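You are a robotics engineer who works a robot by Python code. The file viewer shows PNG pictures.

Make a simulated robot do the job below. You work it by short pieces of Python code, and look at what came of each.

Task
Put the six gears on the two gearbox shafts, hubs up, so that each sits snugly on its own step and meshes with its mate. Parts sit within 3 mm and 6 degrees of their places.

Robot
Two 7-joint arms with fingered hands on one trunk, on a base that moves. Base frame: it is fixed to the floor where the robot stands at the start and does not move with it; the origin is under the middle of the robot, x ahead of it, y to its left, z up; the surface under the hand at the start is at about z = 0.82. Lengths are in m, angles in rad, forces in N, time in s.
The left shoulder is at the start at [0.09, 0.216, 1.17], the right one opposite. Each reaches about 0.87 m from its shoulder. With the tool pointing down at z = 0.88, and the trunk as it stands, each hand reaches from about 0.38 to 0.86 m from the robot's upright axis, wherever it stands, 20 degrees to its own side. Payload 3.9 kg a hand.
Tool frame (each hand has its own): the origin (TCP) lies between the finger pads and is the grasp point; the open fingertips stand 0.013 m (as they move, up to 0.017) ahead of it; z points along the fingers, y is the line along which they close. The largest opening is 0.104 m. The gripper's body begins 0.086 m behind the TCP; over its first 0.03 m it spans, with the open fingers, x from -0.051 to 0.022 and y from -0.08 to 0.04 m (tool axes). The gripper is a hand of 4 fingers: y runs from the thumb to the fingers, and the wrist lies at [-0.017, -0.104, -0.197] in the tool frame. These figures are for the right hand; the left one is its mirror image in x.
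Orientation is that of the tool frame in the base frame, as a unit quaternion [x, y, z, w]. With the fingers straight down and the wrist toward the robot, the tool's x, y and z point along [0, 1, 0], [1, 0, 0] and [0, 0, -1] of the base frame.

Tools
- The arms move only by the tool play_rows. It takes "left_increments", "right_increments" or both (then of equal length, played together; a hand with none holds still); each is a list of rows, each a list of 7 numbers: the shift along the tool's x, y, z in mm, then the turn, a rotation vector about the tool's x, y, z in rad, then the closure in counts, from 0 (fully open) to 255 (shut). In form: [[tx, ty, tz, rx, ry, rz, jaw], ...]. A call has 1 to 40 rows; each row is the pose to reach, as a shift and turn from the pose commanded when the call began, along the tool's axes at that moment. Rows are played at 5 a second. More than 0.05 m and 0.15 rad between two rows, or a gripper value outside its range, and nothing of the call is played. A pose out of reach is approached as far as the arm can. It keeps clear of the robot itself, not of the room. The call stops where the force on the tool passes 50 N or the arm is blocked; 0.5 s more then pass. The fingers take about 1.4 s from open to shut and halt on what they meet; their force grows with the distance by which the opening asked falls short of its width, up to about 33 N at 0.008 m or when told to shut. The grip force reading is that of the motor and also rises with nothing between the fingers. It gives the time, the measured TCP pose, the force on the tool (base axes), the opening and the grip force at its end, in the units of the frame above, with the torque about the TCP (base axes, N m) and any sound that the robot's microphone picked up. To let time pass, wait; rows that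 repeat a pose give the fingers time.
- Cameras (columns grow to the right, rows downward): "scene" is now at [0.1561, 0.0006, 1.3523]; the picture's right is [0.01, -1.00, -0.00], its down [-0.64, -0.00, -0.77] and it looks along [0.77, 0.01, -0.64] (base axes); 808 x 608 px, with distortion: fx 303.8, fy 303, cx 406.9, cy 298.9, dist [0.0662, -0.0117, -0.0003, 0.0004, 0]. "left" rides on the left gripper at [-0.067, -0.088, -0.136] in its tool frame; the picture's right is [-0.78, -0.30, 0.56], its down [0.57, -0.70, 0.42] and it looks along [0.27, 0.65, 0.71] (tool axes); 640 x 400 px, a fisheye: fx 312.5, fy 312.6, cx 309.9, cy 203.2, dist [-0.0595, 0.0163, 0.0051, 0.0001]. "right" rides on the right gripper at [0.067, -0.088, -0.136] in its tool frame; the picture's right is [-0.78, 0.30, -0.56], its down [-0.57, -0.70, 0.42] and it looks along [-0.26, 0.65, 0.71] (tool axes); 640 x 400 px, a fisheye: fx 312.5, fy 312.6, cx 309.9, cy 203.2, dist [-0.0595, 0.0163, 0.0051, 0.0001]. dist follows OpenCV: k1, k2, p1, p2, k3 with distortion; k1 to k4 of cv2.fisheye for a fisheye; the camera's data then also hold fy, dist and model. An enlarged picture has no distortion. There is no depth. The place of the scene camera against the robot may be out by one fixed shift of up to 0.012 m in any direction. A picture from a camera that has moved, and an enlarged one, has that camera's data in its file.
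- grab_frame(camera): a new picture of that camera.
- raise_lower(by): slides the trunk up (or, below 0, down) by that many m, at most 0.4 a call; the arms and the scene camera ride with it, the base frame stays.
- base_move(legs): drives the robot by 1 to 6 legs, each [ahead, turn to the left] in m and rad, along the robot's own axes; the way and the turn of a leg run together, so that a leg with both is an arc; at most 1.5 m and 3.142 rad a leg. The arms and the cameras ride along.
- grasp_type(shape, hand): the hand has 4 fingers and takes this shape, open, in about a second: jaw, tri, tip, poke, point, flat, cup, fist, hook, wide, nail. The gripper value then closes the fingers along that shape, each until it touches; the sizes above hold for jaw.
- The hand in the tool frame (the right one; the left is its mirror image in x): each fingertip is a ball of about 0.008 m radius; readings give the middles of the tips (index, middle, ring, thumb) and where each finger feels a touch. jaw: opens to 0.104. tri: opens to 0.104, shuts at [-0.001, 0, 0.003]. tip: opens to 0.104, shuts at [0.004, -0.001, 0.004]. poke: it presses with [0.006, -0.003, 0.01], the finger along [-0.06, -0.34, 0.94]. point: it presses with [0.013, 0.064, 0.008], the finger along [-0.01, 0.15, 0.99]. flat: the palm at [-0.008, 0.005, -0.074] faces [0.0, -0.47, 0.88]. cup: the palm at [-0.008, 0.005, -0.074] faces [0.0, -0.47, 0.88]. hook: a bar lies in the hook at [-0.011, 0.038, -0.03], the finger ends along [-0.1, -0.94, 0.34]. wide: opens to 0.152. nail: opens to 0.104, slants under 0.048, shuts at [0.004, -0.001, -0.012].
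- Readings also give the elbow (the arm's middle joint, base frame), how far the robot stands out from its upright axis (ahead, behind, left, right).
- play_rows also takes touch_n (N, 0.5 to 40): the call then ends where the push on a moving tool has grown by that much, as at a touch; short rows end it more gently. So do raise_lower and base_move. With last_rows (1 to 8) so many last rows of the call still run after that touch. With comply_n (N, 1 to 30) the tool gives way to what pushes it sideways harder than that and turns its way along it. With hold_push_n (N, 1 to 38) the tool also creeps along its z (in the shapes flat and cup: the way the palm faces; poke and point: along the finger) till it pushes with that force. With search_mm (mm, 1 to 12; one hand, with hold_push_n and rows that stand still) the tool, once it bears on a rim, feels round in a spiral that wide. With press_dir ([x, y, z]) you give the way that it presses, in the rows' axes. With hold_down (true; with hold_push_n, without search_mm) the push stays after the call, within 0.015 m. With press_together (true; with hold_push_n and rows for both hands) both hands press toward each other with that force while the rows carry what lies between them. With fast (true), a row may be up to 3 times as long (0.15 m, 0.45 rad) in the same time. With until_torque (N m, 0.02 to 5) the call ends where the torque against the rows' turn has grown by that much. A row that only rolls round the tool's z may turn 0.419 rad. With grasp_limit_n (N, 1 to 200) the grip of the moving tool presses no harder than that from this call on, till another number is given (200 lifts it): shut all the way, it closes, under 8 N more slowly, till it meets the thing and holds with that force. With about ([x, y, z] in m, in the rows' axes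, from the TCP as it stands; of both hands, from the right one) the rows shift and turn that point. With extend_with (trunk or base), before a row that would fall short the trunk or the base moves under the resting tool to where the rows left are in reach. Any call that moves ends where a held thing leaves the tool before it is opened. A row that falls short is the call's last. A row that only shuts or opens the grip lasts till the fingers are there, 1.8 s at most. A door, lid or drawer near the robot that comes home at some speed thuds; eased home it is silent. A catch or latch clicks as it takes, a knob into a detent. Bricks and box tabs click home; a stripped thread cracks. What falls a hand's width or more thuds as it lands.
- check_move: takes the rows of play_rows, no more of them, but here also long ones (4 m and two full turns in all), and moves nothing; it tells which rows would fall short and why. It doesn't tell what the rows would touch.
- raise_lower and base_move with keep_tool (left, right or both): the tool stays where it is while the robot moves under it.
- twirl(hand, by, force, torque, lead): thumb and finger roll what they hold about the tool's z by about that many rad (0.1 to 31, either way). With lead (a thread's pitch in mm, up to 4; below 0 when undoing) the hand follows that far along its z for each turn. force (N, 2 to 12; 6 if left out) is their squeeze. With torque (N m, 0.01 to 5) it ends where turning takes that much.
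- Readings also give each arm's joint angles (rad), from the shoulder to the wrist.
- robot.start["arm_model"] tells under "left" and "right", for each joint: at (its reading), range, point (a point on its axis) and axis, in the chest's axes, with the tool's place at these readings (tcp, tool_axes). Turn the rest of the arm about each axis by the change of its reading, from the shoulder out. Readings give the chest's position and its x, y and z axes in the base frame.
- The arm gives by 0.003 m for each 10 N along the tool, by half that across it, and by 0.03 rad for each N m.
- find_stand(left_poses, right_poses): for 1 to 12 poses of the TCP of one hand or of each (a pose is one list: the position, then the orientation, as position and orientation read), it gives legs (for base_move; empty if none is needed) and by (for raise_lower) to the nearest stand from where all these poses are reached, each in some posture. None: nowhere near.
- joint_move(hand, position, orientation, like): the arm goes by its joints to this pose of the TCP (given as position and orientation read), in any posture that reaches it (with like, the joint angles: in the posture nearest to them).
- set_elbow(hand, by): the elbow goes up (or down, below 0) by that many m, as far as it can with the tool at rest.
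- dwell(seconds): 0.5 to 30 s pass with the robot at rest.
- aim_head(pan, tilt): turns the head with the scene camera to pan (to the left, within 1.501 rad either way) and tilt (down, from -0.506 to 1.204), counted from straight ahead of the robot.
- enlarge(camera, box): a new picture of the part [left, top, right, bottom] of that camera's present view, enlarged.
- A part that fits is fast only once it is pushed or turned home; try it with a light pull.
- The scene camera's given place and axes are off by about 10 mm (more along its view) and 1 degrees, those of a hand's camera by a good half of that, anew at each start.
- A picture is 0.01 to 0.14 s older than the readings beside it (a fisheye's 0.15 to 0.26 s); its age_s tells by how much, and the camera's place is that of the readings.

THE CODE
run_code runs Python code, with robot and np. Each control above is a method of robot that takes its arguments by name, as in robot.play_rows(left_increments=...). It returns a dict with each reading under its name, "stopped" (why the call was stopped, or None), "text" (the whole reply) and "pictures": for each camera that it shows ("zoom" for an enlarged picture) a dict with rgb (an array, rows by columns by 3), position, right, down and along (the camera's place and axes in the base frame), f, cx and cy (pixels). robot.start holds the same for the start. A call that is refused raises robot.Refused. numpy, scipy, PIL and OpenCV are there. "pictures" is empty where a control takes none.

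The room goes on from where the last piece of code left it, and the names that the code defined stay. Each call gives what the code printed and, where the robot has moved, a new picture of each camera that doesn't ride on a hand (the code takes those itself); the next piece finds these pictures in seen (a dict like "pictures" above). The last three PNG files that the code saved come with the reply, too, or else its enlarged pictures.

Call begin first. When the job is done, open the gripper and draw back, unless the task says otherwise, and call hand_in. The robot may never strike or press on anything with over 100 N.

Request:
begin()

```text
The code runs in /workdir/runs/start0.
clock: 0.0
left_position: [0.5719, 0.0158, 1.1881]
left_orientation: [0.707, 0.707, 0.0, 0.001]
left_wrist_force: [0.1, 0.6, -0.2]
left_ft_torque: [-0.03, 0.02, 0.03]
left_grip_width: 0.1036
left_grasp_force: 0.0
left_shape: jaw
left_fingertips: [[-0.0121, 0.0591, 0.003], [0.0108, 0.0597, 0.0039], [0.0349, 0.0605, 0.0003], [0.0005, -0.0599, 0.0009]]
left_joint angles: [1.735, 0.873, -0.979, 1.485, -1.848, 1.648, -2.197]
left_elbow: [0.343, 0.3278, 1.2662]
right_position: [0.4533, -0.4045, 1.1657]
right_orientation: [0.707, 0.707, 0.0, 0.0]
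right_wrist_force: [-0.9, 0.9, 0.5]
right_ft_torque: [0.03, -0.01, 0.0]
right_grip_width: 0.1033
right_grasp_force: 0.1
right_shape: jaw
right_fingertips: [[0.0122, 0.059, 0.0027], [-0.0113, 0.0591, 0.0036], [-0.0349, 0.0598, -0.0002], [0.0, -0.0605, 0.0004]]
right_joint angles: [0.403, 1.126, 0.511, 2.182, 1.271, -2.007, 0.471]
right_elbow: [0.175, -0.4806, 1.0633]
trunk travel left (down, up): [-0.6, 0.34]
robot x, y, heading: [-0.0021, -0.0021, -0.0]
stands out: [0.65, 0.235, 0.403, 0.56]
chest position: [-0.0012, -0.0011, 1.1478]
chest axes: [[1.0, 0.0, -0.0002], [0.0, 1.0, 0.0001], [0.0002, -0.0001, 1.0]]
head pan, tilt: [0.007, 0.696]
at 0 s; pictures: scene
```

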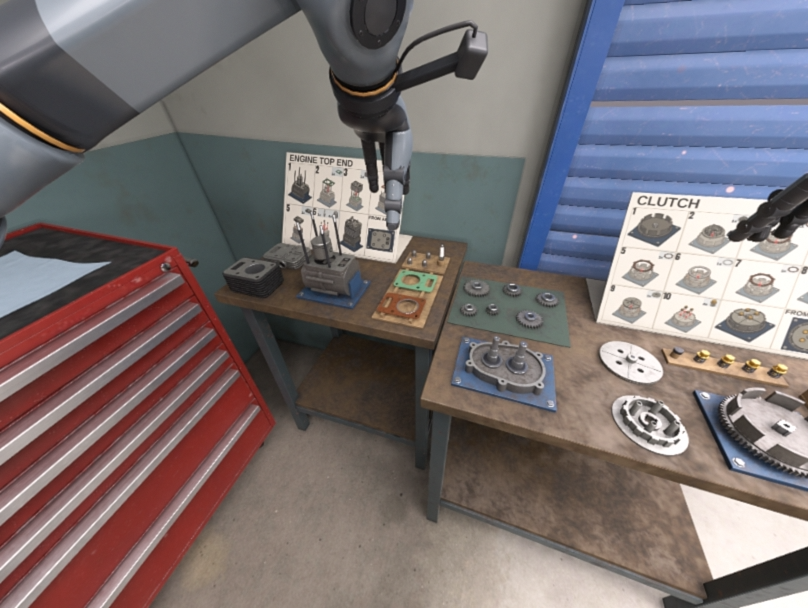

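```python
r=robot.enlarge(camera="scene", box=[430,260,590,420])
print(r['text'])
print(robot.start.keys())
print(robot.start['arm_model'])
p=r['pictures']['zoom']; print({k:v for k,v in p.items() if k!='rgb'}, p['rgb'].shape)
print({k:v for k,v in robot.start['pictures']['scene'].items() if k!='rgb'})
```

```text
3.83 times; it has an f, cx and cy of its own
dict_keys(['stopped', 'text', 'clock', 'left_position', 'left_orientation', 'left_wrist_force', 'left_ft_torque', 'left_grip_width', 'left_grasp_force', 'left_shape', 'left_fingertips', 'left_joint angles', 'left_elbow', 'right_position', 'right_orientation', 'right_wrist_force', 'right_ft_torque', 'right_grip_width', 'right_grasp_force', 'right_shape', 'right_fingertips', 'right_joint angles', 'right_elbow', 'trunk travel left (down, up)', 'robot x, y, heading', 'stands out', 'chest position', 'chest axes', 'head pan, tilt', 'pictures', 'arm_model'])
{'left': {'at': [1.73573, 0.87214, -0.97896, 1.48597, -1.84883, 1.64777, -2.19754], 'range': [[-1.15192, 2.96706], [-0.40143, 2.56563], [-2.56563, 2.56563], [0.03491, 2.51327], [-2.86234, 2.86234], [-2.00713, 2.00713], [-3.00197, 3.00197]], 'point': [[0.0698, 0.1537, 0.0001], [0.0901, 0.2161, 0.0229], [0.162, 0.2575, 0.0482], [0.3403, 0.3286, 0.119], [0.4099, 0.2568, 0.1717], [0.4676, 0.0335, 0.2376], [0.5007, 0.0335, 0.1937]], 'axis': [[0.0001, -0.9554, -0.2954], [-0.1643, -0.2914, 0.9424], [-0.8292, -0.4766, -0.292], [0.4344, -0.2209, -0.8732], [-0.4207, 0.8075, -0.4135], [0.6467, 0.5866, 0.4876], [-0.602, 0.0, 0.7985]], 'slides': [False, False, False, False, False, False, False], 'tcp': [0.5721, 0.0167, 0.0411], 'tool_axes': [[-0.0001, 1.0, -0.0001], [1.0, 0.0001, 0.0002], [0.0002, -0.0001, -1.0]]}, 'right': {'at': [0.40282, 1.12609, 0.51086, 2.18096, 1.2706, -2.00783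, 0.47141], 'range': [[-1.15192, 2.96706], [-0.40143, 2.56563], [-2.56563, 2.56563], [0.03491, 2.51327], [-2.86234, 2.86234], [-2.00713, 2.00713], [-3.00197, 3.00197]], 'point': [[0.0698, -0.1534, 0.0001], [0.0778, -0.2224, 0.0017], [0.1009, -0.2994, -0.0311], [0.1744, -0.4824, -0.0856], [0.2347, -0.4611, 0.0076], [0.3474, -0.4206, 0.2154], [0.3805, -0.4206, 0.1715]], 'axis': [[-0.0001, -0.9553, 0.2956], [-0.9199, -0.1159, -0.3747], [0.2658, -0.8867, -0.3782], [-0.7013, -0.447, 0.5552], [0.3898, 0.4116, 0.8238], [0.3628, -0.8909, 0.2734], [0.6019, 0.0, -0.7986]], 'slides': [False, False, False, False, False, False, False], 'tcp': [0.4518, -0.4038, 0.0188], 'tool_axes': [[0.0, 1.0, -0.0001], [1.0, 0.0, 0.0001], [0.0001, -0.0001, -1.0]]}}
{'position': array([1.5610e-01, 6.0000e-04, 1.3523e+00]), 'right': array([ 6.6e-03, -1.0e+00, -1.0e-04]), 'down': array([-0.6417, -0.0041, -0.767 ]), 'along': array([ 0.767 ,  0.0051, -0.6417]), 'f': 1162.7, 'cx': 17.8, 'cy': 149.0, 'age_s': 0.034} (609, 808, 3)
{'position': array([1.5610e-01, 6.0000e-04, 1.3523e+00]), 'right': array([ 6.6e-03, -1.0e+00, -1.0e-04]), 'down': array([-0.6417, -0.0041, -0.767 ]), 'along': array([ 0.767 ,  0.0051, -0.6417]), 'f': 303.8, 'cx': 406.9, 'cy': 298.9, 'fy': 303.0, 'dist': array([ 0.0662, -0.0117, -0.0003,  0.0004,  0.    ]), 'model': 'radial', 'age_s': 0.034}
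at 0 s; pictures: 002_zoom.png
```

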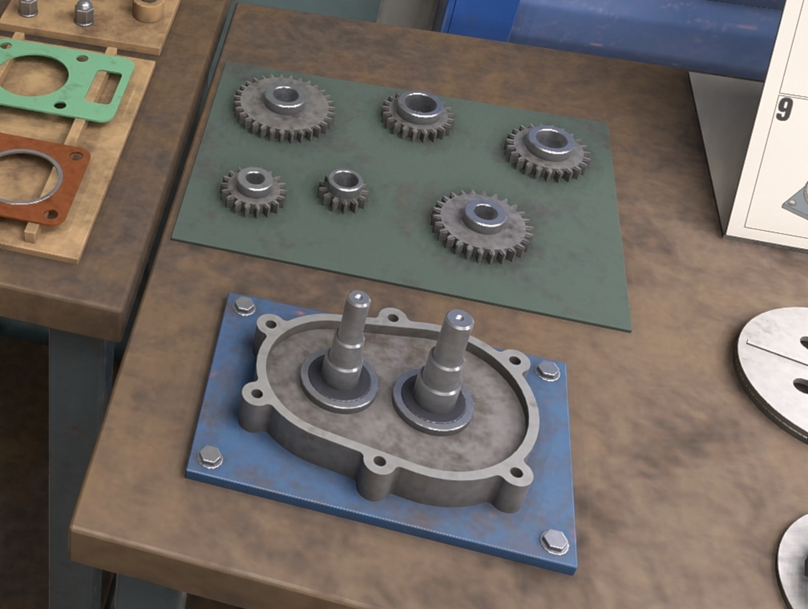

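```python
import cv2, numpy as np
from PIL import Image
from scipy.spatial.transform import Rotation as R
def ray(p,u,v):
    f=p['f']; fy=p.get('fy',f)
    if 'dist' in p and p['dist'] is not None:
        K=np.array([[f,0,p['cx']],[0,fy,p['cy']],[0,0,1.]])
        pt=np.array([[[u,v]]],float)
        if p.get('model')=='fisheye' or len(p['dist'])==4:
            x,y=cv2.fisheye.undistortPoints(pt,K,np.array(p['dist'],float).reshape(4,1))[0,0]
        else:
            x,y=cv2.undistortPoints(pt,K,np.array(p['dist'],float))[0,0]
    else:
        x=(u-p['cx'])/f; y=(v-p['cy'])/fy
    d=np.array(p['right'])*x+np.array(p['down'])*y+np.array(p['along'])
    return np.array(p['position'],float), d/np.linalg.norm(d)
def onz(p,u,v,z):
    o,d=ray(p,u,v); return o+d*(z-o[2])/d[2]
def proj(p,X):
    X=np.atleast_2d(np.array(X,float))-np.array(p['position'])
    M=np.array([p['right'],p['down'],p['along']],float)
    c=X@np.linalg.inv(M)
    f=p['f']; fy=p.get('fy',f)
    K=np.array([[f,0,p['cx']],[0,fy,p['cy']],[0,0,1.]])
    if 'dist' in p and p['dist'] is not None:
        if len(p['dist'])==4:
            uv=cv2.fisheye.projectPoints(c.reshape(-1,1,3),np.zeros(3),np.zeros(3),K,np.array(p['dist'],float))[0]
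        else:
            uv=cv2.projectPoints(c.reshape(-1,1,3),np.zeros(3),np.zeros(3),K,np.array(p['dist'],float))[0]
        return uv.reshape(-1,2)
    return np.c_[c[:,0]/c[:,2]*f+p['cx'],c[:,1]/c[:,2]*fy+p['cy']]
def save(a,name): Image.fromarray(np.asarray(a).astype(np.uint8)).save(name)
z0=p
for n,(u,v) in dict(g1=(285,112),g2=(417,118),g3=(548,155),g4=(253,192),g5=(343,192),g6=(483,228),s1=(340,385),s2=(433,402),c1=(187,478),c2=(576,573),c3=(566,365),c4=(230,298),t1=(72,530),t2=(238,5),t3=(440,609)).items():
    print(n,onz(z0,u,v,0.82).round(4))
a=robot.enlarge(camera="scene", box=[450,270,566,340])['pictures']['zoom']
b=robot.enlarge(camera="scene", box=[448,325,562,415])['pictures']['zoom']
c=robot.enlarge(camera="scene", box=[560,170,808,400])['pictures']['zoom']
```

```text
g1 [ 0.8364 -0.1931  0.82  ]
g2 [ 0.8298 -0.2891  0.82  ]
g3 [ 0.7881 -0.3711  0.82  ]
g4 [ 0.7476 -0.1562  0.82  ]
g5 [ 0.748  -0.2176  0.82  ]
g6 [ 0.7131 -0.3026  0.82  ]
s1 [ 0.5824 -0.1815  0.82  ]
s2 [ 0.5706 -0.2317  0.82  ]
c1 [ 0.5196 -0.0872  0.82  ]
c2 [ 0.4658 -0.2747  0.82  ]
c3 [ 0.5979 -0.3165  0.82  ]
c4 [ 0.6495 -0.1274  0.82  ]
t1 [ 0.4881 -0.0249  0.82  ]
t2 [ 0.9815 -0.1783  0.82  ]
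t3 [ 0.4464 -0.2019  0.82  ]
at 0 s; pictures: 003_zoom.png, 004_zoom.png, 005_zoom.png
```

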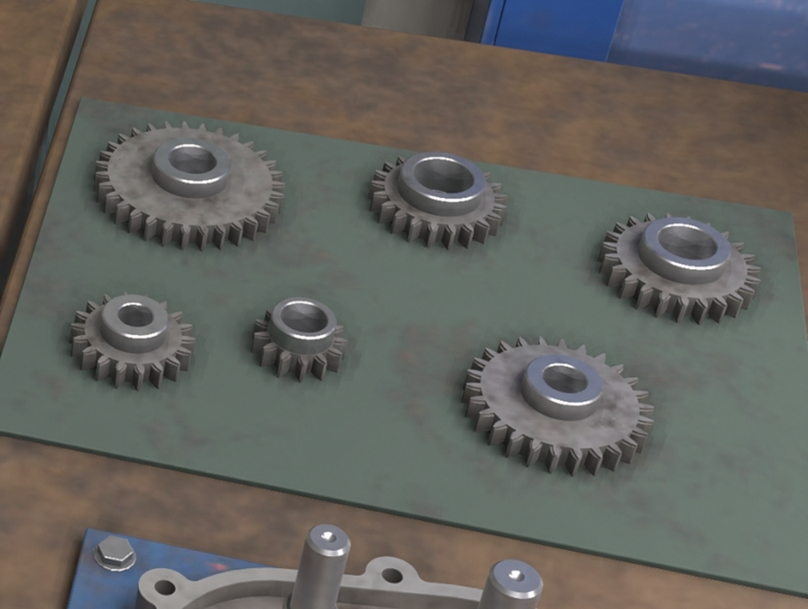

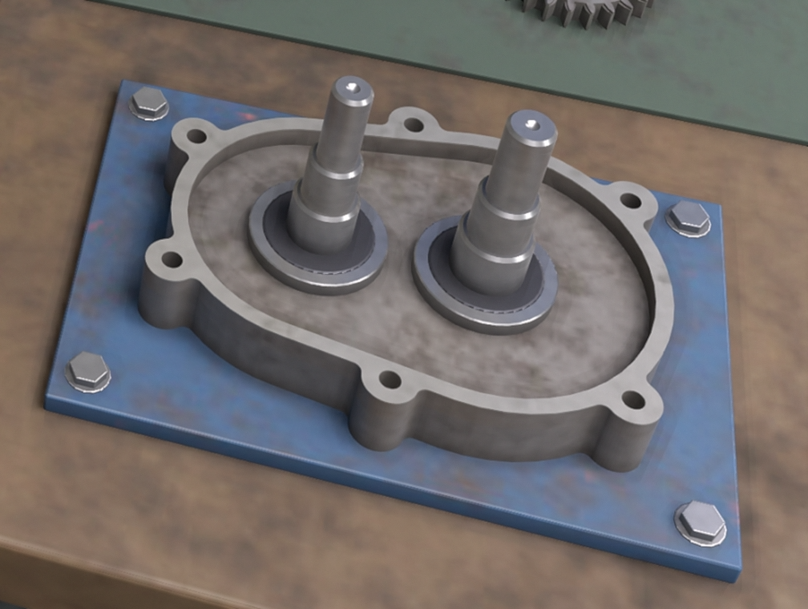

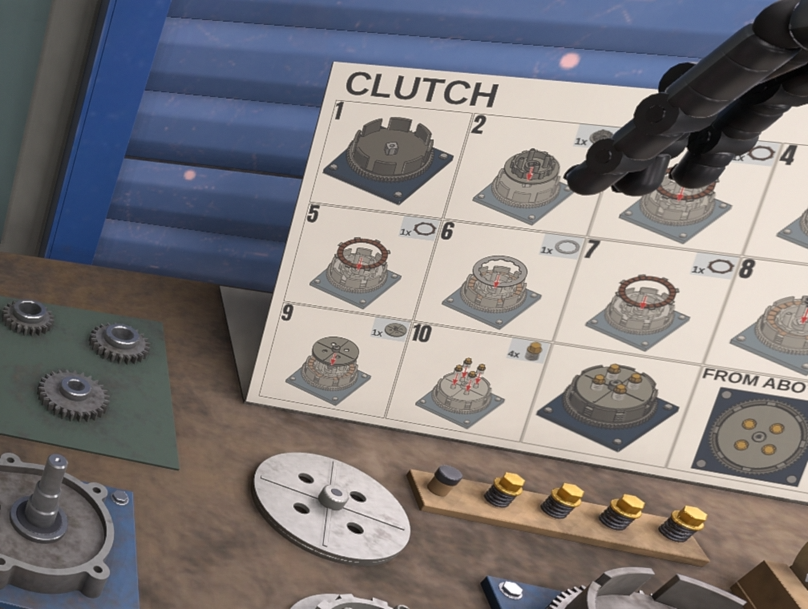

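```python
for c in ('left','right'):
    r=robot.grab_frame(camera=c); p=r['pictures'][c]; save(p['rgb'],f'{c}.png'); print({k:v for k,v in p.items() if k!='rgb'})
print(r.keys()); print(r['text'])
r=robot.aim_head(pan=-0.3,tilt=1.1)
print(r['text'])
```

```text
{'position': array([ 0.4831, -0.0503,  1.3236]), 'right': array([-0.2968, -0.7753, -0.5576]), 'down': array([-0.7009,  0.5734, -0.4242]), 'along': array([ 0.6486,  0.2649, -0.7135]), 'f': 312.5, 'cx': 309.9, 'cy': 203.2, 'fy': 312.6, 'dist': array([-0.0595,  0.0163,  0.0051,  0.0001]), 'model': 'fisheye', 'age_s': 0.204}
{'position': array([ 0.3645, -0.3379,  1.303 ]), 'right': array([ 0.299 , -0.7753,  0.5564]), 'down': array([-0.7015, -0.5738, -0.4225]), 'along': array([ 0.6469, -0.264 , -0.7154]), 'f': 312.5, 'cx': 309.9, 'cy': 203.2, 'fy': 312.6, 'dist': array([-0.0595,  0.0163,  0.0051,  0.0001]), 'model': 'fisheye', 'age_s': 0.242}
dict_keys(['stopped', 'text', 'taken', 'pictures'])
taken
clock: 1.3
left_position: [0.5719, 0.0158, 1.1881]
left_orientation: [0.707, 0.707, 0.0, 0.001]
left_wrist_force: [0.2, 0.2, 0.6]
left_ft_torque: [-0.02, -0.01, 0.04]
left_grip_width: 0.1036
left_grasp_force: 0.0
left_shape: jaw
left_fingertips: [[-0.0121, 0.0591, 0.003], [0.0108, 0.0597, 0.0039], [0.0349, 0.0605, 0.0003], [0.0005, -0.0599, 0.0009]]
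left_joint angles: [1.735, 0.873, -0.979, 1.485, -1.848, 1.648, -2.197]
left_elbow: [0.343, 0.3278, 1.2662]
right_position: [0.4532, -0.4044, 1.1657]
right_orientation: [0.707, 0.707, 0.0, 0.0]
right_wrist_force: [-0.3, 0.1, 0.3]
right_ft_torque: [-0.01, 0.0, 0.01]
right_grip_width: 0.1033
right_grasp_force: 0.0
right_shape: jaw
right_fingertips: [[0.0122, 0.059, 0.0027], [-0.0113, 0.0591, 0.0036], [-0.0349, 0.0598, -0.0002], [0.0, -0.0605, 0.0004]]
right_joint angles: [0.403, 1.126, 0.511, 2.182, 1.271, -2.007, 0.471]
right_elbow: [0.175, -0.4806, 1.0633]
trunk travel left (down, up): [-0.6, 0.34]
robot x, y, heading: [-0.0021, -0.0021, -0.0]
stands out: [0.65, 0.235, 0.403, 0.56]
chest position: [-0.0012, -0.0011, 1.1478]
chest axes: [[1.0, 0.0, -0.0002], [0.0, 1.0, 0.0001], [0.0002, -0.0001, 1.0]]
head pan, tilt: [-0.298, 1.1]
at 1 s; pictures: scene, left.png, right.png
```

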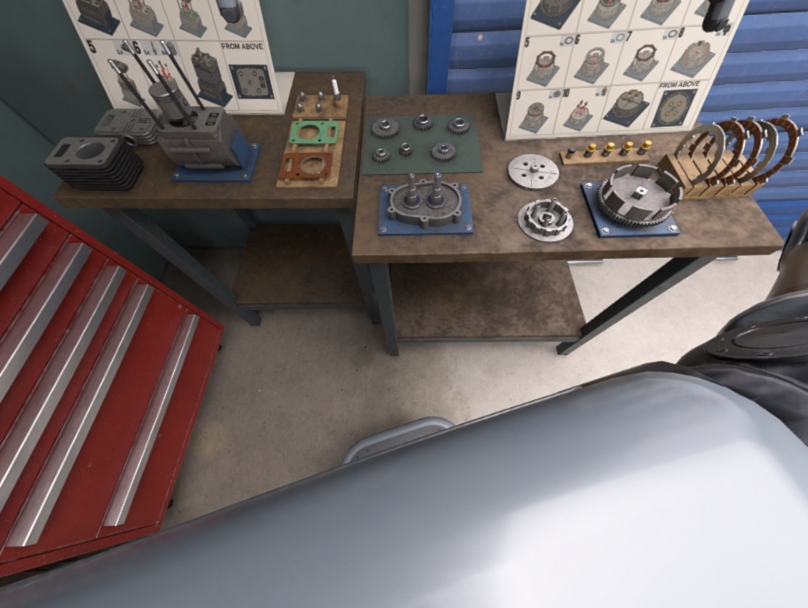

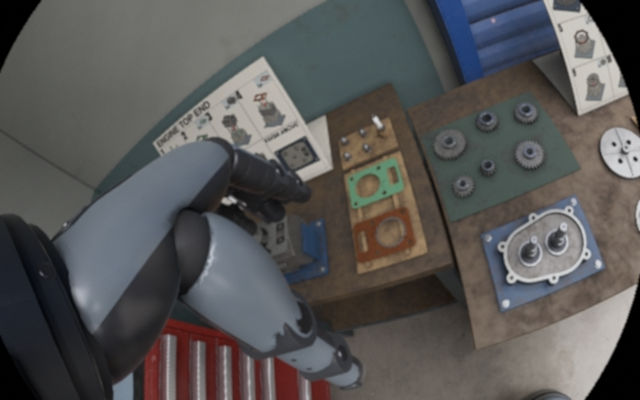

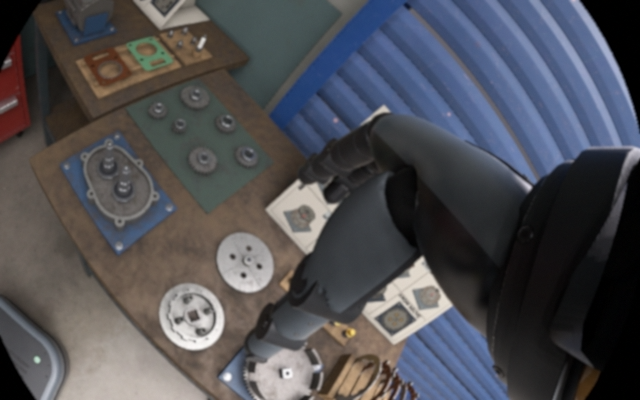

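```python
p=seen['scene']
for n,(u,v,z) in dict(base1=(400,425,0.2),base2=(440,417,0.2),base3=(350,450,0.2),base1b=(400,425,0.3),legL=(392,353,0),legR=(562,353,0),leg3=(255,325,0),edgeL=(353,255,.82),edgeR=(783,245,.82),red=(222,330,0.1),red2=(165,530,0.1),board1=(505,138,0.82),board2=(700,125,0.82)).items():
    print(n,onz(p,u,v,z).round(3))
def qdown(yaw):
    # fingers down, tool y along heading yaw
    y=np.array([np.cos(yaw),np.sin(yaw),0]); z=np.array([0,0,-1.]); x=np.cross(y,z)
    return R.from_matrix(np.c_[x,y,z])
q=list(qdown(-0.27).as_quat())
poses=[[0.836,-0.193,0.83]+q,[0.83,-0.289,0.83]+q,[0.788,-0.371,0.83]+q,[0.836,-0.193,0.95]+q,[0.58,-0.18,0.86]+q,[0.57,-0.23,0.86]+q,[0.57,-0.23,0.96]+q]
print(robot.find_stand(right_poses=poses))
```

```text
base1 [ 0.215 -0.026  0.2  ]
base2 [ 0.199 -0.164  0.2  ]
base3 [0.193 0.149 0.2  ]
base1b [ 0.207 -0.026  0.3  ]
legL [ 0.523 -0.076  0.   ]
legR [ 0.307 -0.79  -0.   ]
leg3 [0.839 0.486 0.   ]
edgeL [ 0.488 -0.024  0.82 ]
edgeR [ 0.265 -0.801  0.82 ]
red [0.802 0.577 0.1  ]
red2 [0.163 0.752 0.1  ]
board1 [ 0.713 -0.454  0.82 ]
board2 [ 0.603 -0.9    0.82 ]
{'stopped': None, 'text': 'legs: [[0.15, 0.0]]\nby: 0.0', 'legs': [[0.15, 0.0]], 'by': 0.0, 'pictures': {}}
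at 1 s; pictures: scene
```

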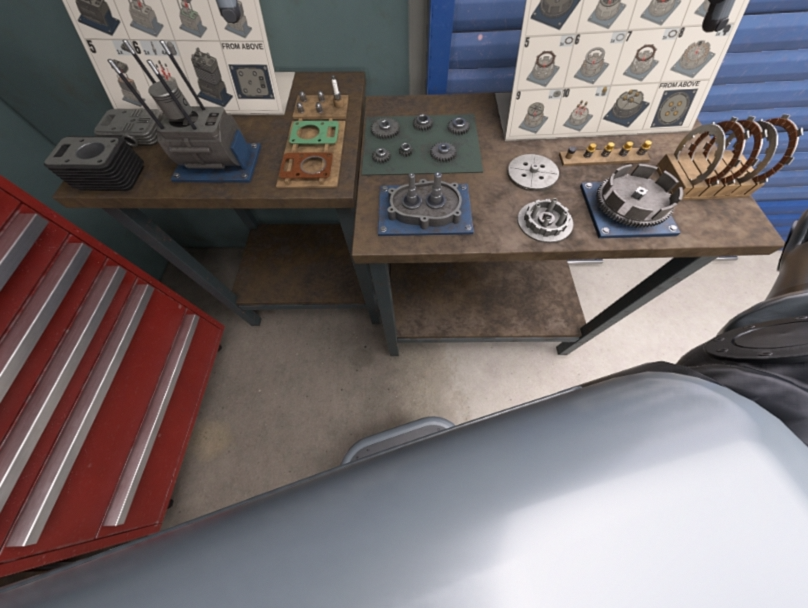

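```python
r=robot.base_move(legs=[[0.13,0.0]])
print(r['stopped'], r['robot x, y, heading'])
r=robot.aim_head(pan=-0.5,tilt=0.9)
print(r['text'])
```

```text
None [0.1278, 0.0004, 0.002]
clock: 3.8
left_position: [0.7015, 0.0149, 1.1885]
left_orientation: [0.708, 0.706, -0.001, 0.0]
left_wrist_force: [-0.3, -0.8, 0.7]
left_ft_torque: [-0.01, 0.03, -0.02]
left_grip_width: 0.1036
left_grasp_force: 0.0
left_shape: jaw
left_fingertips: [[-0.0121, 0.0591, 0.003], [0.0108, 0.0597, 0.0039], [0.0349, 0.0605, 0.0003], [0.0005, -0.0599, 0.0009]]
left_joint angles: [1.737, 0.873, -0.979, 1.487, -1.848, 1.649, -2.197]
left_elbow: [0.4696, 0.328, 1.2647]
right_position: [0.5803, -0.405, 1.1655]
right_orientation: [0.708, 0.706, 0.0, 0.0]
right_wrist_force: [0.4, -0.7, -0.9]
right_ft_torque: [-0.01, 0.04, 0.01]
right_grip_width: 0.1035
right_grasp_force: 0.1
right_shape: jaw
right_fingertips: [[0.0122, 0.059, 0.0027], [-0.0113, 0.0591, 0.0036], [-0.035, 0.0595, 0.001], [0.0, -0.0605, 0.0004]]
right_joint angles: [0.403, 1.126, 0.511, 2.182, 1.272, -2.009, 0.471]
right_elbow: [0.3, -0.483, 1.0603]
trunk travel left (down, up): [-0.6, 0.34]
robot x, y, heading: [0.1278, 0.0004, 0.002]
stands out: [0.649, 0.235, 0.403, 0.56]
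chest position: [0.1279, -0.0005, 1.1467]
chest axes: [[1.0, -0.0017, 0.0], [0.0017, 1.0, 0.0001], [0.0, -0.0001, 1.0]]
head pan, tilt: [-0.499, 0.902]
at 4 s; pictures: scene
```

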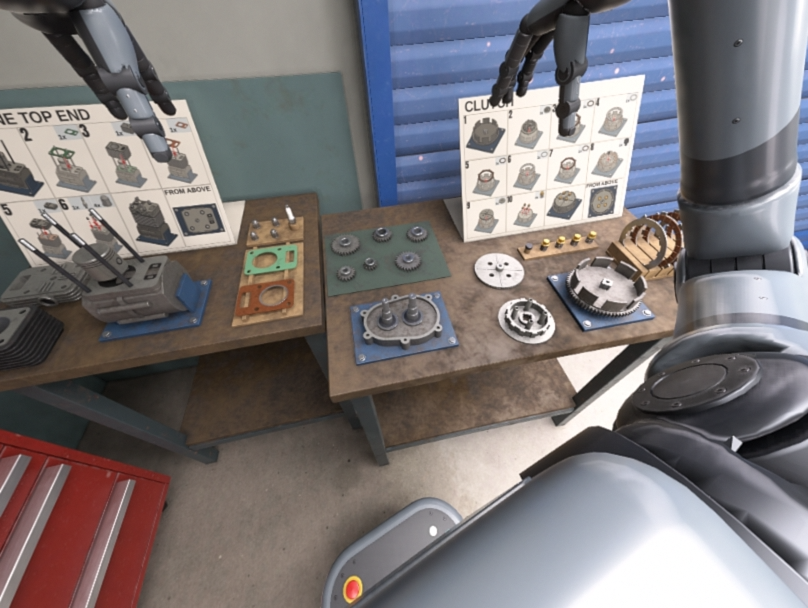

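```python
import pickle
S={'r':r}
JAW={'left':0,'right':0}
def upd(r):
    if 'right_position' in r: S['r']=r
    return r
def pose(h='right',r=None):
    r=r or S['r']; return np.array(r[h+'_position']), R.from_quat(r[h+'_orientation'])
def brief(r,h='right'):
    p,q=pose(h,r)
    M=q.as_matrix()
    print(f"t={r['clock']} stop={r['stopped']} p={p.round(4)} yaw={np.degrees(np.arctan2(M[1,1],M[0,1])):.1f} z={M[:,2].round(3)} F={r[h+'_wrist_force']} T={r[h+'_ft_torque']} w={r[h+'_grip_width']} g={r[h+'_grasp_force']}")
def mkrows(h,pos,rot,jaw,step=0.03,rstep=0.1,hold=0):
    p,q=pose(h)
    d=q.inv().apply(np.array(pos)-p); rv=(q.inv()*rot).as_rotvec()
    n=int(max(1,np.ceil(np.linalg.norm(d)/step),np.ceil(np.linalg.norm(rv)/rstep)))
    rows=[list(map(float,d*1000*i/n))+list(map(float,rv*i/n))+[jaw] for i in range(1,n+1)]
    return rows+[rows[-1]]*hold
def goto(pos=None,rot=None,jaw=None,h='right',step=0.03,rstep=0.1,hold=0,quiet=False,**kw):
    p,q=pose(h)
    if pos is None: pos=p
    if rot is None: rot=q
    if jaw is None: jaw=JAW[h]
    JAW[h]=jaw
    rows=mkrows(h,pos,rot,jaw,step,rstep,hold)
    r=upd(robot.play_rows(**{h+'_increments':rows},**kw))
    if not quiet: brief(r,h)
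    return r
def chk(pos,rot,h='right'):
    print(robot.check_move(**{h+'_increments':mkrows(h,pos,rot,JAW[h])})['text'])
def grab(c): return robot.grab_frame(camera=c)['pictures'][c]
def zoom(c,box): return robot.enlarge(camera=c,box=[int(round(b)) for b in box])['pictures']['zoom']
def zoomat(c,X,w,p=None):
    p=p or grab(c)
    u,v=proj(p,X)[0]; H,W=p['rgb'].shape[:2]
    h=w*H/W
    l=min(max(u-w/2,0),W-w); t=min(max(v-h/2,0),H-h)
    return zoom(c,[l,t,l+w,t+h])
sc1a=zoom('scene',[320,205,454,305]); sc1b=zoom('scene',[338,275,472,375])
for z in (sc1a,sc1b): print({k:v for k,v in z.items() if k!='rgb'})
YAW=-0.28
chk([0.58,-0.22,1.02],qdown(YAW))
```

```text
{'position': array([ 0.2593, -0.0444,  1.3318]), 'right': array([-4.802e-01, -8.772e-01, -1.000e-04]), 'down': array([-0.6887,  0.3771, -0.6192]), 'along': array([ 0.5432, -0.2973, -0.7852]), 'f': 1839.2, 'cx': 523.5, 'cy': 569.1, 'age_s': 0.047}
{'position': array([ 0.2593, -0.0444,  1.3318]), 'right': array([-4.802e-01, -8.772e-01, -1.000e-04]), 'down': array([-0.6887,  0.3771, -0.6192]), 'along': array([ 0.5432, -0.2973, -0.7852]), 'f': 1839.2, 'cx': 415.4, 'cy': 147.0, 'age_s': 0.047}
right hand would fall short: row 7, 8 (row 7: joint 1, 4 at its end (1 is at the shoulder); short by 0.011 m and 0.017 rad; another posture of the arm reaches the last pose; with extend_with the robot looks for a place from which the rows are in reach)
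right fingertips at the last pose, as now bent (base frame): [[0.639, -0.225, 1.018], [0.634, -0.247, 1.017], [0.627, -0.27, 1.021], [0.522, -0.203, 1.02]]
at 4 s; pictures: scene, 015_zoom.png, 016_zoom.png
```

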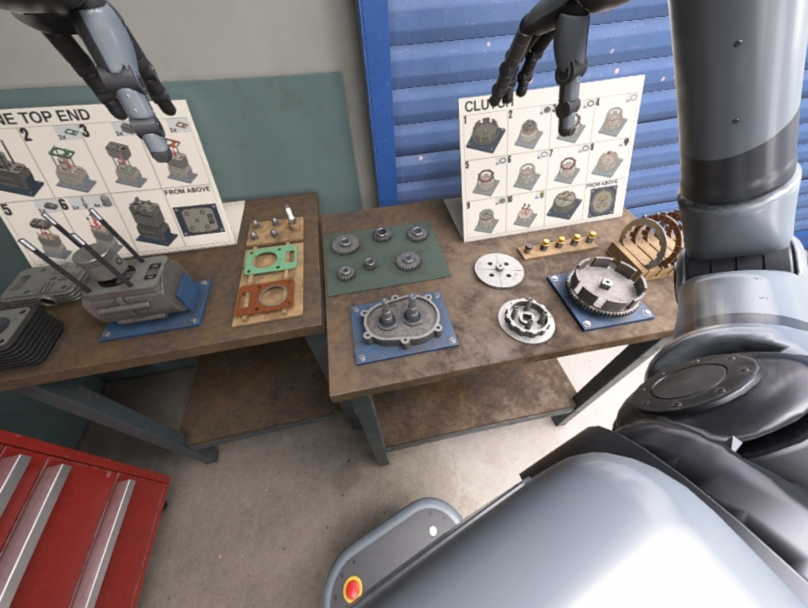

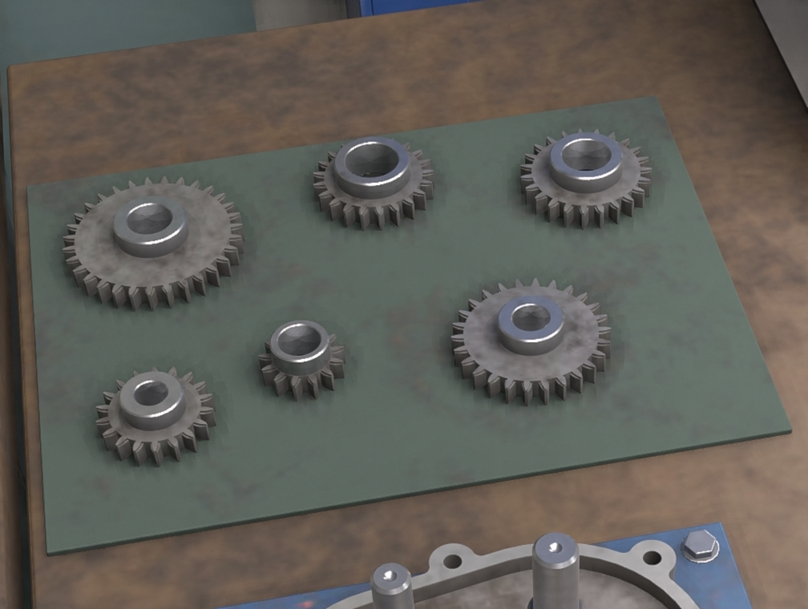

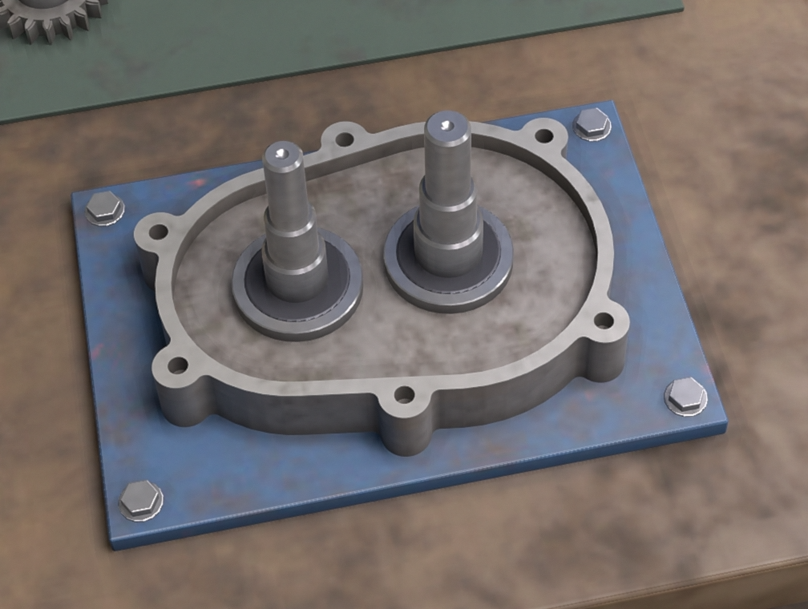

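```python
from scipy.optimize import least_squares
AM=robot.start['arm_model']
def fk(h,qs,chest):
    m=AM[h]; Rt=np.eye(3); t=np.zeros(3); pts=[]
    for i in range(7):
        a=np.array(m['axis'][i]); a=a/np.linalg.norm(a); p0=np.array(m['point'][i])
        pts.append(Rt@p0+t+chest)
        Ri=R.from_rotvec(a*(qs[i]-m['at'][i])).as_matrix()
        t=Rt@(p0-Ri@p0)+t; Rt=Rt@Ri
    return Rt@np.array(m['tcp'])+t+chest, Rt@np.array(m['tool_axes']).T, np.array(pts)
ch=np.array(S['r']['chest position'])
print(fk('right',S['r']['right_joint angles'],ch)[:2])
def ik(h,pos,rot,chest,q0,wm=0.02):
    lo,hi=np.array(AM[h]['range']).T; mid=(lo+hi)/2; half=(hi-lo)/2
    def f(q,w):
        p,M,_=fk(h,q,chest)
        return np.r_[(p-pos)*10,(R.from_matrix(M).inv()*rot).as_rotvec()*2,w*((q-mid)/half)**3]
    s=least_squares(f,np.clip(q0,lo+1e-3,hi-1e-3),bounds=(lo,hi),args=(wm,))
    e=np.linalg.norm(f(s.x,0)); return s.x,e,np.min(np.minimum(s.x-lo,hi-s.x))
rng=np.random.default_rng(0)
lo,hi=np.array(AM['right']['range']).T
for pos in ([0.58,-0.21,0.87],[0.58,-0.21,1.0],[0.83,-0.25,0.83]):
    print(pos); got=[]
    for k in range(14):
        q,e,mg=ik('right',np.array(pos),qdown(YAW),ch,rng.uniform(lo,hi))
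        if e<0.01 and not any(np.abs(q-g).max()<0.2 for g in got):
            got.append(q); print(q.round(2),round(e,4),round(mg,2),fk('right',q,ch)[2][3].round(2))
```

```text
(array([ 0.57934588, -0.40393997,  1.16544405]), array([[-1.77263682e-03,  9.99998140e-01, -7.67140359e-04],
       [ 9.99998085e-01,  1.77198467e-03, -8.36944951e-04],
       [-8.35584017e-04, -7.68622473e-04, -9.99999366e-01]]))
[0.58, -0.21, 0.87]
[-0.98  2.44  0.54  2.45  0.61 -0.92  2.17] 0.0004 0.06 [ 0.34 -0.42  1.29]
[ 1.23  1.53 -1.39  2.32 -2.28  1.2  -1.58] 0.0003 0.2 [ 0.34 -0.48  1.2 ]
[-0.07  0.1  -0.34  2.35 -0.29 -1.71  0.5 ] 0.0002 0.16 [ 0.2  -0.24  0.86]
[0.58, -0.21, 1.0]
[ 1.39  1.69 -1.17  2.33 -1.89  1.32 -1.81] 0.0002 0.18 [ 0.3  -0.49  1.24]
[0.83, -0.25, 0.83]
[ 0.93  0.94 -1.13  1.52  0.68 -1.08  1.24] 0.0 0.93 [ 0.42 -0.41  1.07]
[ 1.75 -0.36  2.25  1.19 -1.42 -0.63 -0.37] 0.0004 0.04 [ 0.46 -0.06  1.15]
[ 1.39  1.01 -1.62  1.21 -1.95  0.8  -2.1 ] 0.0 0.9 [ 0.45 -0.39  1.17]
[ 1.83 -0.35  2.47  1.55  2.17  0.59  2.12] 0.0004 0.05 [ 0.46 -0.05  1.16]
at 4 s; pictures: none, as the robot has not moved
```

```python
r=upd(robot.base_move(legs=[[-0.04,0.0]])); print(r['robot x, y, heading'])
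r=upd(robot.set_elbow(hand='right',by=0.15)); brief(r); print(r['right_joint angles'],r['right_elbow'])
chk([0.58,-0.22,1.03],qdown(YAW))
```

```text
[0.0875, -0.0036, -0.004]
t=7.2 stop=None p=[ 0.5399 -0.4055  1.1657] yaw=0.0 z=[ 0.  0. -1.] F=[1.0, -0.6, 0.1] T=[0.01, 0.0, 0.01] w=0.1035 g=0.0
[-0.707, 1.658, 1.23, 2.133, 1.684, -1.386, 0.515] [0.1288, -0.5057, 1.2062]
every row is in reach
right fingertips at the last pose, as now bent (base frame): [[0.639, -0.225, 1.028], [0.634, -0.247, 1.027], [0.627, -0.27, 1.031], [0.522, -0.203, 1.03]]
at 7 s; pictures: scene
```

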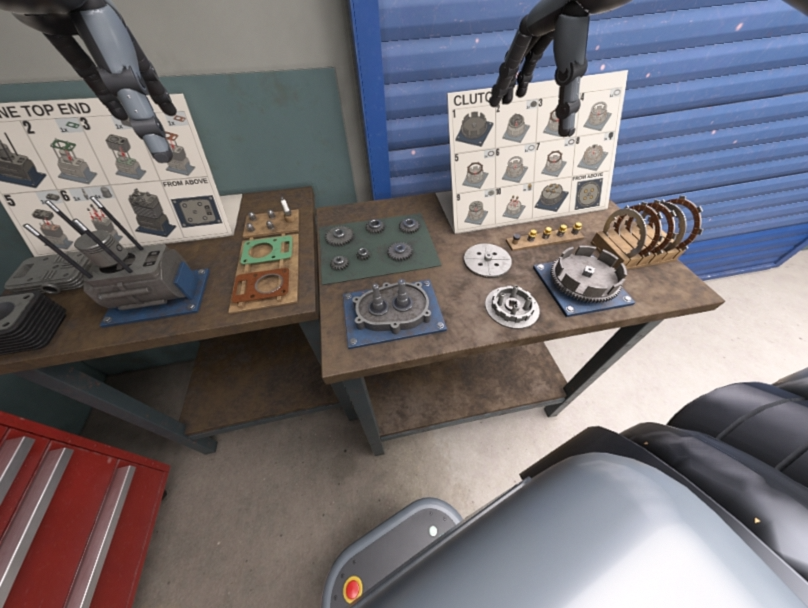

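```python
sc2a=zoom('scene',[315,195,449,295]); sc2b=zoom('scene',[330,260,464,360])
ch=np.array(S['r']['chest position'])
tp=np.array([0.55,-0.27,1.10])
q1,e,mg=ik('right',tp,qdown(YAW),ch,np.array([1.39,1.5,-1.17,2.2,1.25,-1.32,1.33])); print(q1.round(2),e,mg)
q0=np.array(S['r']['right_joint angles'])
for s in np.linspace(0,1,7):
    p,M,pts=fk('right',q0+(q1-q0)*s,ch); print(p.round(3),M[:,2].round(2),pts[3].round(2))
```

```text
[ 0.49  2.04 -0.11  2.5   1.53 -1.23  1.32] 0.0007476086161050295 0.018254669457943073
[ 0.538 -0.404  1.167] [-0.  0. -1.] [ 0.13 -0.51  1.21]
[ 0.553 -0.358  1.152] [-0.02  0.01 -1.  ] [ 0.15 -0.51  1.21]
[ 0.56  -0.319  1.138] [-0.03  0.01 -1.  ] [ 0.17 -0.5   1.23]
[ 0.561 -0.291  1.126] [-0.04  0.   -1.  ] [ 0.18 -0.5   1.24]
[ 0.559 -0.274  1.115] [-0.03 -0.01 -1.  ] [ 0.18 -0.49  1.26]
[ 0.556 -0.268  1.106] [-0.02 -0.01 -1.  ] [ 0.18 -0.48  1.27]
[ 0.55 -0.27  1.1 ] [-0. -0. -1.] [ 0.17 -0.48  1.29]
at 7 s; pictures: 023_zoom.png, 024_zoom.png
```

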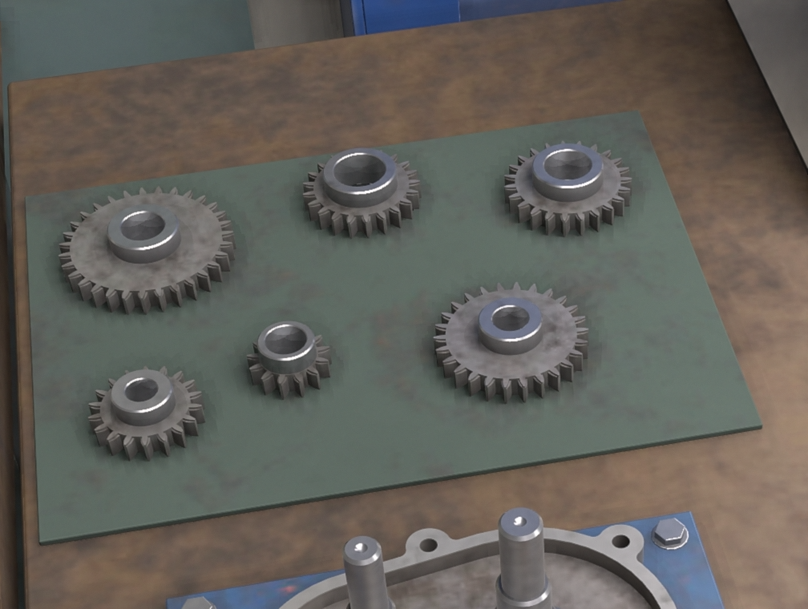

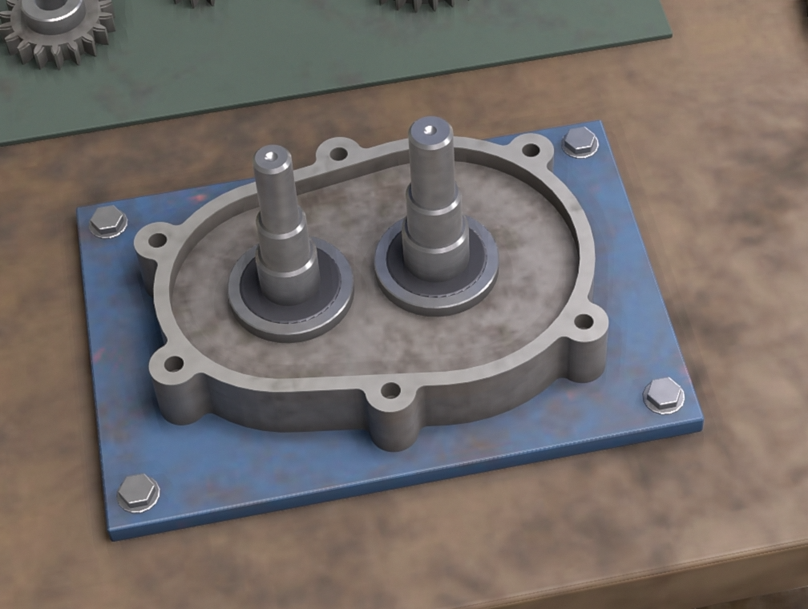

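```python
tp=np.array([0.61,-0.22,1.05])
q1,e,mg=ik('right',tp,qdown(YAW),ch,np.array([1.39,1.5,-1.17,2.1,1.25,-1.32,1.33])); print(q1.round(2),e,mg)
ok=True
for s in np.linspace(0,1,7):
    p,M,pts=fk('right',q0+(q1-q0)*s,ch); print(p.round(3),M[:,2].round(2),pts[3].round(2))
    if p[0]>0.66 or p[2]<1.03: ok=False
if ok:
    r=upd(robot.joint_move(hand='right',position=list(tp),orientation=list(qdown(YAW).as_quat()),like=list(q1))); brief(r); print(r['right_joint angles'])
    save(grab('right')['rgb'],'right.png')
```

```text
[ 1.25  1.57 -1.04  2.39  1.15 -1.43  1.47] 0.00028606996553903025 0.11842076811203484
[ 0.538 -0.404  1.167] [-0.  0. -1.] [ 0.13 -0.51  1.21]
[ 0.556 -0.384  1.134] [-0.03  0.06 -1.  ] [ 0.15 -0.51  1.19]
[ 0.574 -0.353  1.106] [-0.05  0.09 -0.99] [ 0.18 -0.51  1.18]
[ 0.59  -0.315  1.084] [-0.06  0.11 -0.99] [ 0.21 -0.51  1.17]
[ 0.602 -0.277  1.068] [-0.06  0.09 -0.99] [ 0.24 -0.5   1.18]
[ 0.608 -0.243  1.057] [-0.04  0.05 -1.  ] [ 0.27 -0.49  1.2 ]
[ 0.61 -0.22  1.05] [-0.  0. -1.] [ 0.29 -0.48  1.22]
t=11.0 stop=None p=[ 0.6105 -0.2198  1.0499] yaw=-15.9 z=[-0.001  0.002 -1.   ] F=[1.5, 0.0, -0.6] T=[-0.02, 0.04, 0.04] w=0.1035 g=0.0
[1.187, 1.55, -0.974, 2.393, 1.148, -1.45, 1.456]
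at 11 s; pictures: scene, right.png
```

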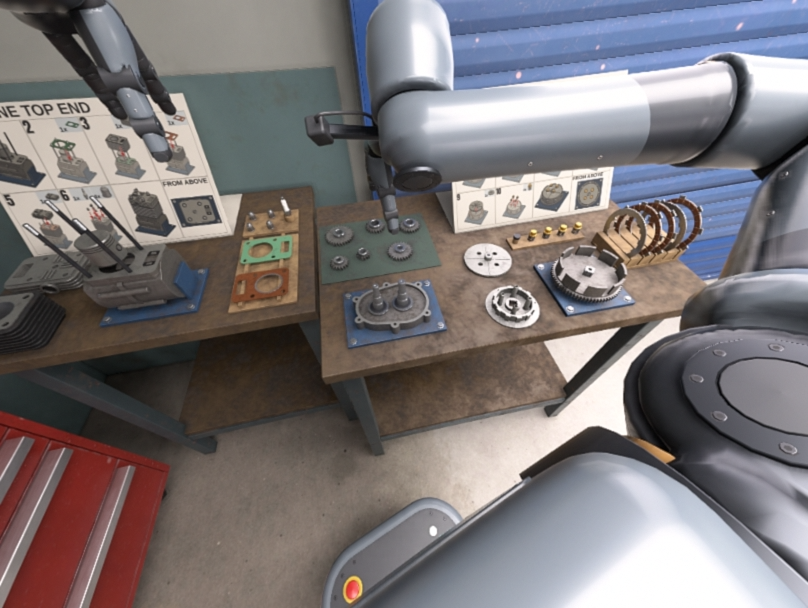

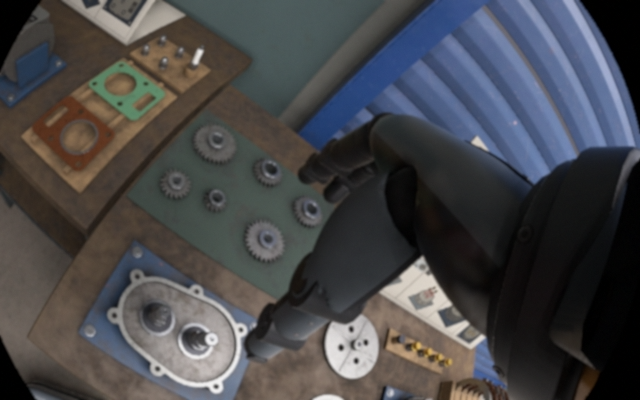

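```python
za=zoom('right',[70,240,300,400]); zb=zoom('right',[140,115,360,275])
for z in (za,zb): print({k:v for k,v in z.items() if k!='rgb'},z['rgb'].shape)
p=grab('right'); print({k:v for k,v in p.items() if k!='rgb'})
```

```text
{'position': array([ 0.5436, -0.1315,  1.1873]), 'right': array([ 0.072 , -0.8274,  0.557 ]), 'down': array([-0.8318, -0.3579, -0.4242]), 'along': array([ 0.5504, -0.4327, -0.714 ]), 'f': 506.5, 'cx': 655.9, 'cy': 20.8, 'age_s': 0.259} (640, 640, 3)
{'position': array([ 0.5436, -0.1315,  1.1873]), 'right': array([ 0.072 , -0.8274,  0.557 ]), 'down': array([-0.8318, -0.3579, -0.4242]), 'along': array([ 0.5504, -0.4327, -0.714 ]), 'f': 792.3, 'cx': 507.4, 'cy': 345.7, 'age_s': 0.259} (640, 640, 3)
{'position': array([ 0.5436, -0.1315,  1.1873]), 'right': array([ 0.072 , -0.8274,  0.557 ]), 'down': array([-0.8318, -0.3579, -0.4242]), 'along': array([ 0.5504, -0.4327, -0.714 ]), 'f': 312.5, 'cx': 309.9, 'cy': 203.2, 'fy': 312.6, 'dist': array([-0.0595,  0.0163,  0.0051,  0.0001]), 'model': 'fisheye', 'age_s': 0.259}
at 11 s; pictures: 028_zoom.png, 029_zoom.png
```

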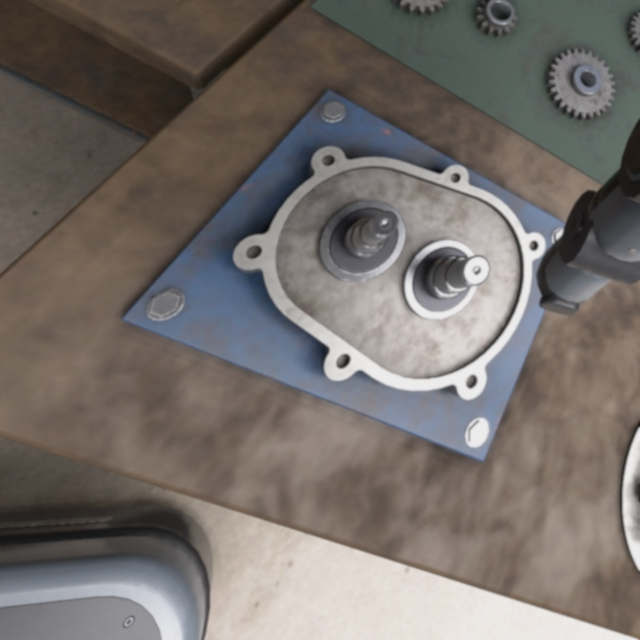

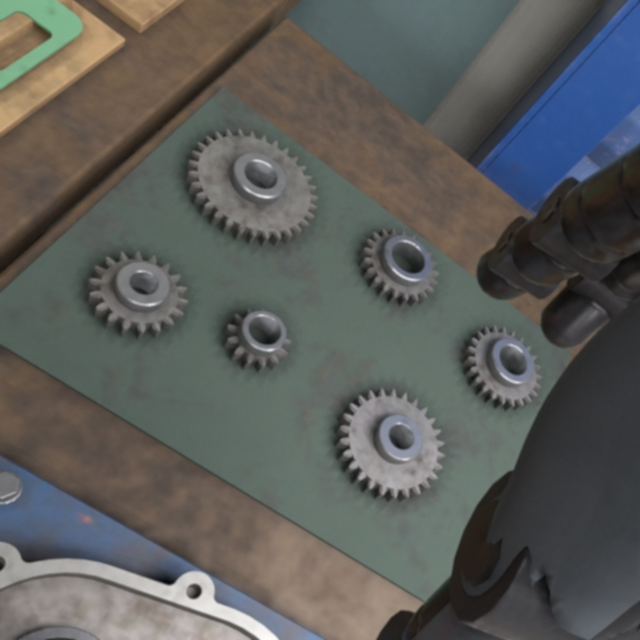

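```python
def tri(obs):
    A=np.zeros((3,3)); b=np.zeros(3)
    for p,(u,v) in obs:
        o,d=ray(p,u,v); P=np.eye(3)-np.outer(d,d); A+=P; b+=P@o
    X=np.linalg.solve(A,b)
    return X,[np.linalg.norm(np.cross(X-ray(p,*uv)[0],ray(p,*uv)[1])).round(4) for p,uv in obs]
F={'A':[(b,(353,89)),(sc1b,(283,154)),(sc2b,(273,157)),(za,(385,222))],
'B':[(b,(532,126)),(sc1b,(447,126)),(sc2b,(430,130)),(za,(477,271))],
'h1':[(b,(171,260)),(sc1b,(178,365)),(sc2b,(173,364)),(za,(254,252))],
'h2':[(b,(197,135)),(sc1b,(159,232)),(sc2b,(157,240)),(za,(328,160))],
'h3':[(b,(414,125)),(sc1b,(344,140)),(sc2b,(338,154)),(za,(456,178))],
'h4':[(b,(631,201)),(sc1b,(543,136)),(sc2b,(530,150)),(za,(534,244))],
'h5':[(b,(633,400)),(sc1b,(604,321)),(sc2b,(584,321)),(za,(471,381))],
'h6':[(b,(390,379)),(sc1b,(404,395)),(sc2b,(390,390)),(za,(343,361))],
'g1':[(a,(192,158)),(sc1a,(150,217)),(sc2a,(143,227)),(zb,(261,173))],
'g2':[(a,(443,174)),(sc1a,(373,159)),(sc2a,(360,169)),(zb,(408,257))],
'g3':[(a,(687,241)),(sc1a,(587,154)),(sc2a,(567,163)),(zb,(514,358))],
'g4':[(a,(134,313)),(sc1a,(151,392)),(sc2a,(142,389)),(zb,(144,281))],
'g5':[(a,(303,317)),(sc1a,(299,339)),(sc2a,(286,339)),(zb,(265,329))],
'g6':[(a,(565,378)),(sc1a,(531,316)),(sc2a,(510,317)),(zb,(402,437))]}
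P3={}
for k,o in F.items():
    P3[k],e=tri(o); print(k,P3[k].round(4),e, tri(o[:3])[0].round(4))
```

```text
A [ 0.5862 -0.1743  0.8876] [np.float64(0.0061), np.float64(0.0026), np.float64(0.0022), np.float64(0.0098)] [ 0.5621 -0.1683  0.9156]
B [ 0.5722 -0.2249  0.8861] [np.float64(0.006), np.float64(0.0021), np.float64(0.001), np.float64(0.0081)] [ 0.5487 -0.2149  0.9155]
h1 [ 0.5696 -0.1246  0.8275] [np.float64(0.006), np.float64(0.003), np.float64(0.0022), np.float64(0.0101)] [ 0.549  -0.1224  0.855 ]
h2 [ 0.6215 -0.1404  0.8273] [np.float64(0.0068), np.float64(0.0036), np.float64(0.0027), np.float64(0.0115)] [ 0.5906 -0.1357  0.8638]
h3 [ 0.631  -0.2161  0.8207] [np.float64(0.0073), np.float64(0.003), np.float64(0.0018), np.float64(0.0104)] [ 0.5955 -0.2038  0.8637]
h4 [ 0.6014 -0.2816  0.8156] [np.float64(0.0075), np.float64(0.0025), np.float64(0.001), np.float64(0.0093)] [ 0.5686 -0.2635  0.8597]
h5 [ 0.521  -0.256   0.8214] [np.float64(0.0063), np.float64(0.0025), np.float64(0.0012), np.float64(0.0087)] [ 0.5013 -0.2446  0.8542]
h6 [ 0.5262 -0.1838  0.8252] [np.float64(0.0063), np.float64(0.0026), np.float64(0.0015), np.float64(0.0091)] [ 0.5066 -0.1774  0.8561]
g1 [ 0.8547 -0.1882  0.8234] [np.float64(0.0077), np.float64(0.0051), np.float64(0.0059), np.float64(0.0164)] [ 0.7883 -0.1763  0.873 ]
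g2 [ 0.8756 -0.2992  0.7954] [np.float64(0.0096), np.float64(0.0051), np.float64(0.0035), np.float64(0.0151)] [ 0.7734 -0.2623  0.8779]
g3 [ 0.8545 -0.4007  0.7738] [np.float64(0.0101), np.float64(0.0043), np.float64(0.0006), np.float64(0.0108)] [ 0.7417 -0.3386  0.8736]
g4 [ 0.7649 -0.1528  0.8184] [np.float64(0.0069), np.float64(0.0047), np.float64(0.0047), np.float64(0.0145)] [ 0.7165 -0.1462  0.8608]
g5 [ 0.7737 -0.2184  0.8076] [np.float64(0.0081), np.float64(0.0042), np.float64(0.0037), np.float64(0.014)] [ 0.7155 -0.2033  0.8607]
g6 [ 0.75   -0.3133  0.7957] [np.float64(0.0087), np.float64(0.0033), np.float64(0.0015), np.float64(0.0112)] [ 0.6857 -0.283   0.8606]
at 11 s; pictures: none, as the robot has not moved
```

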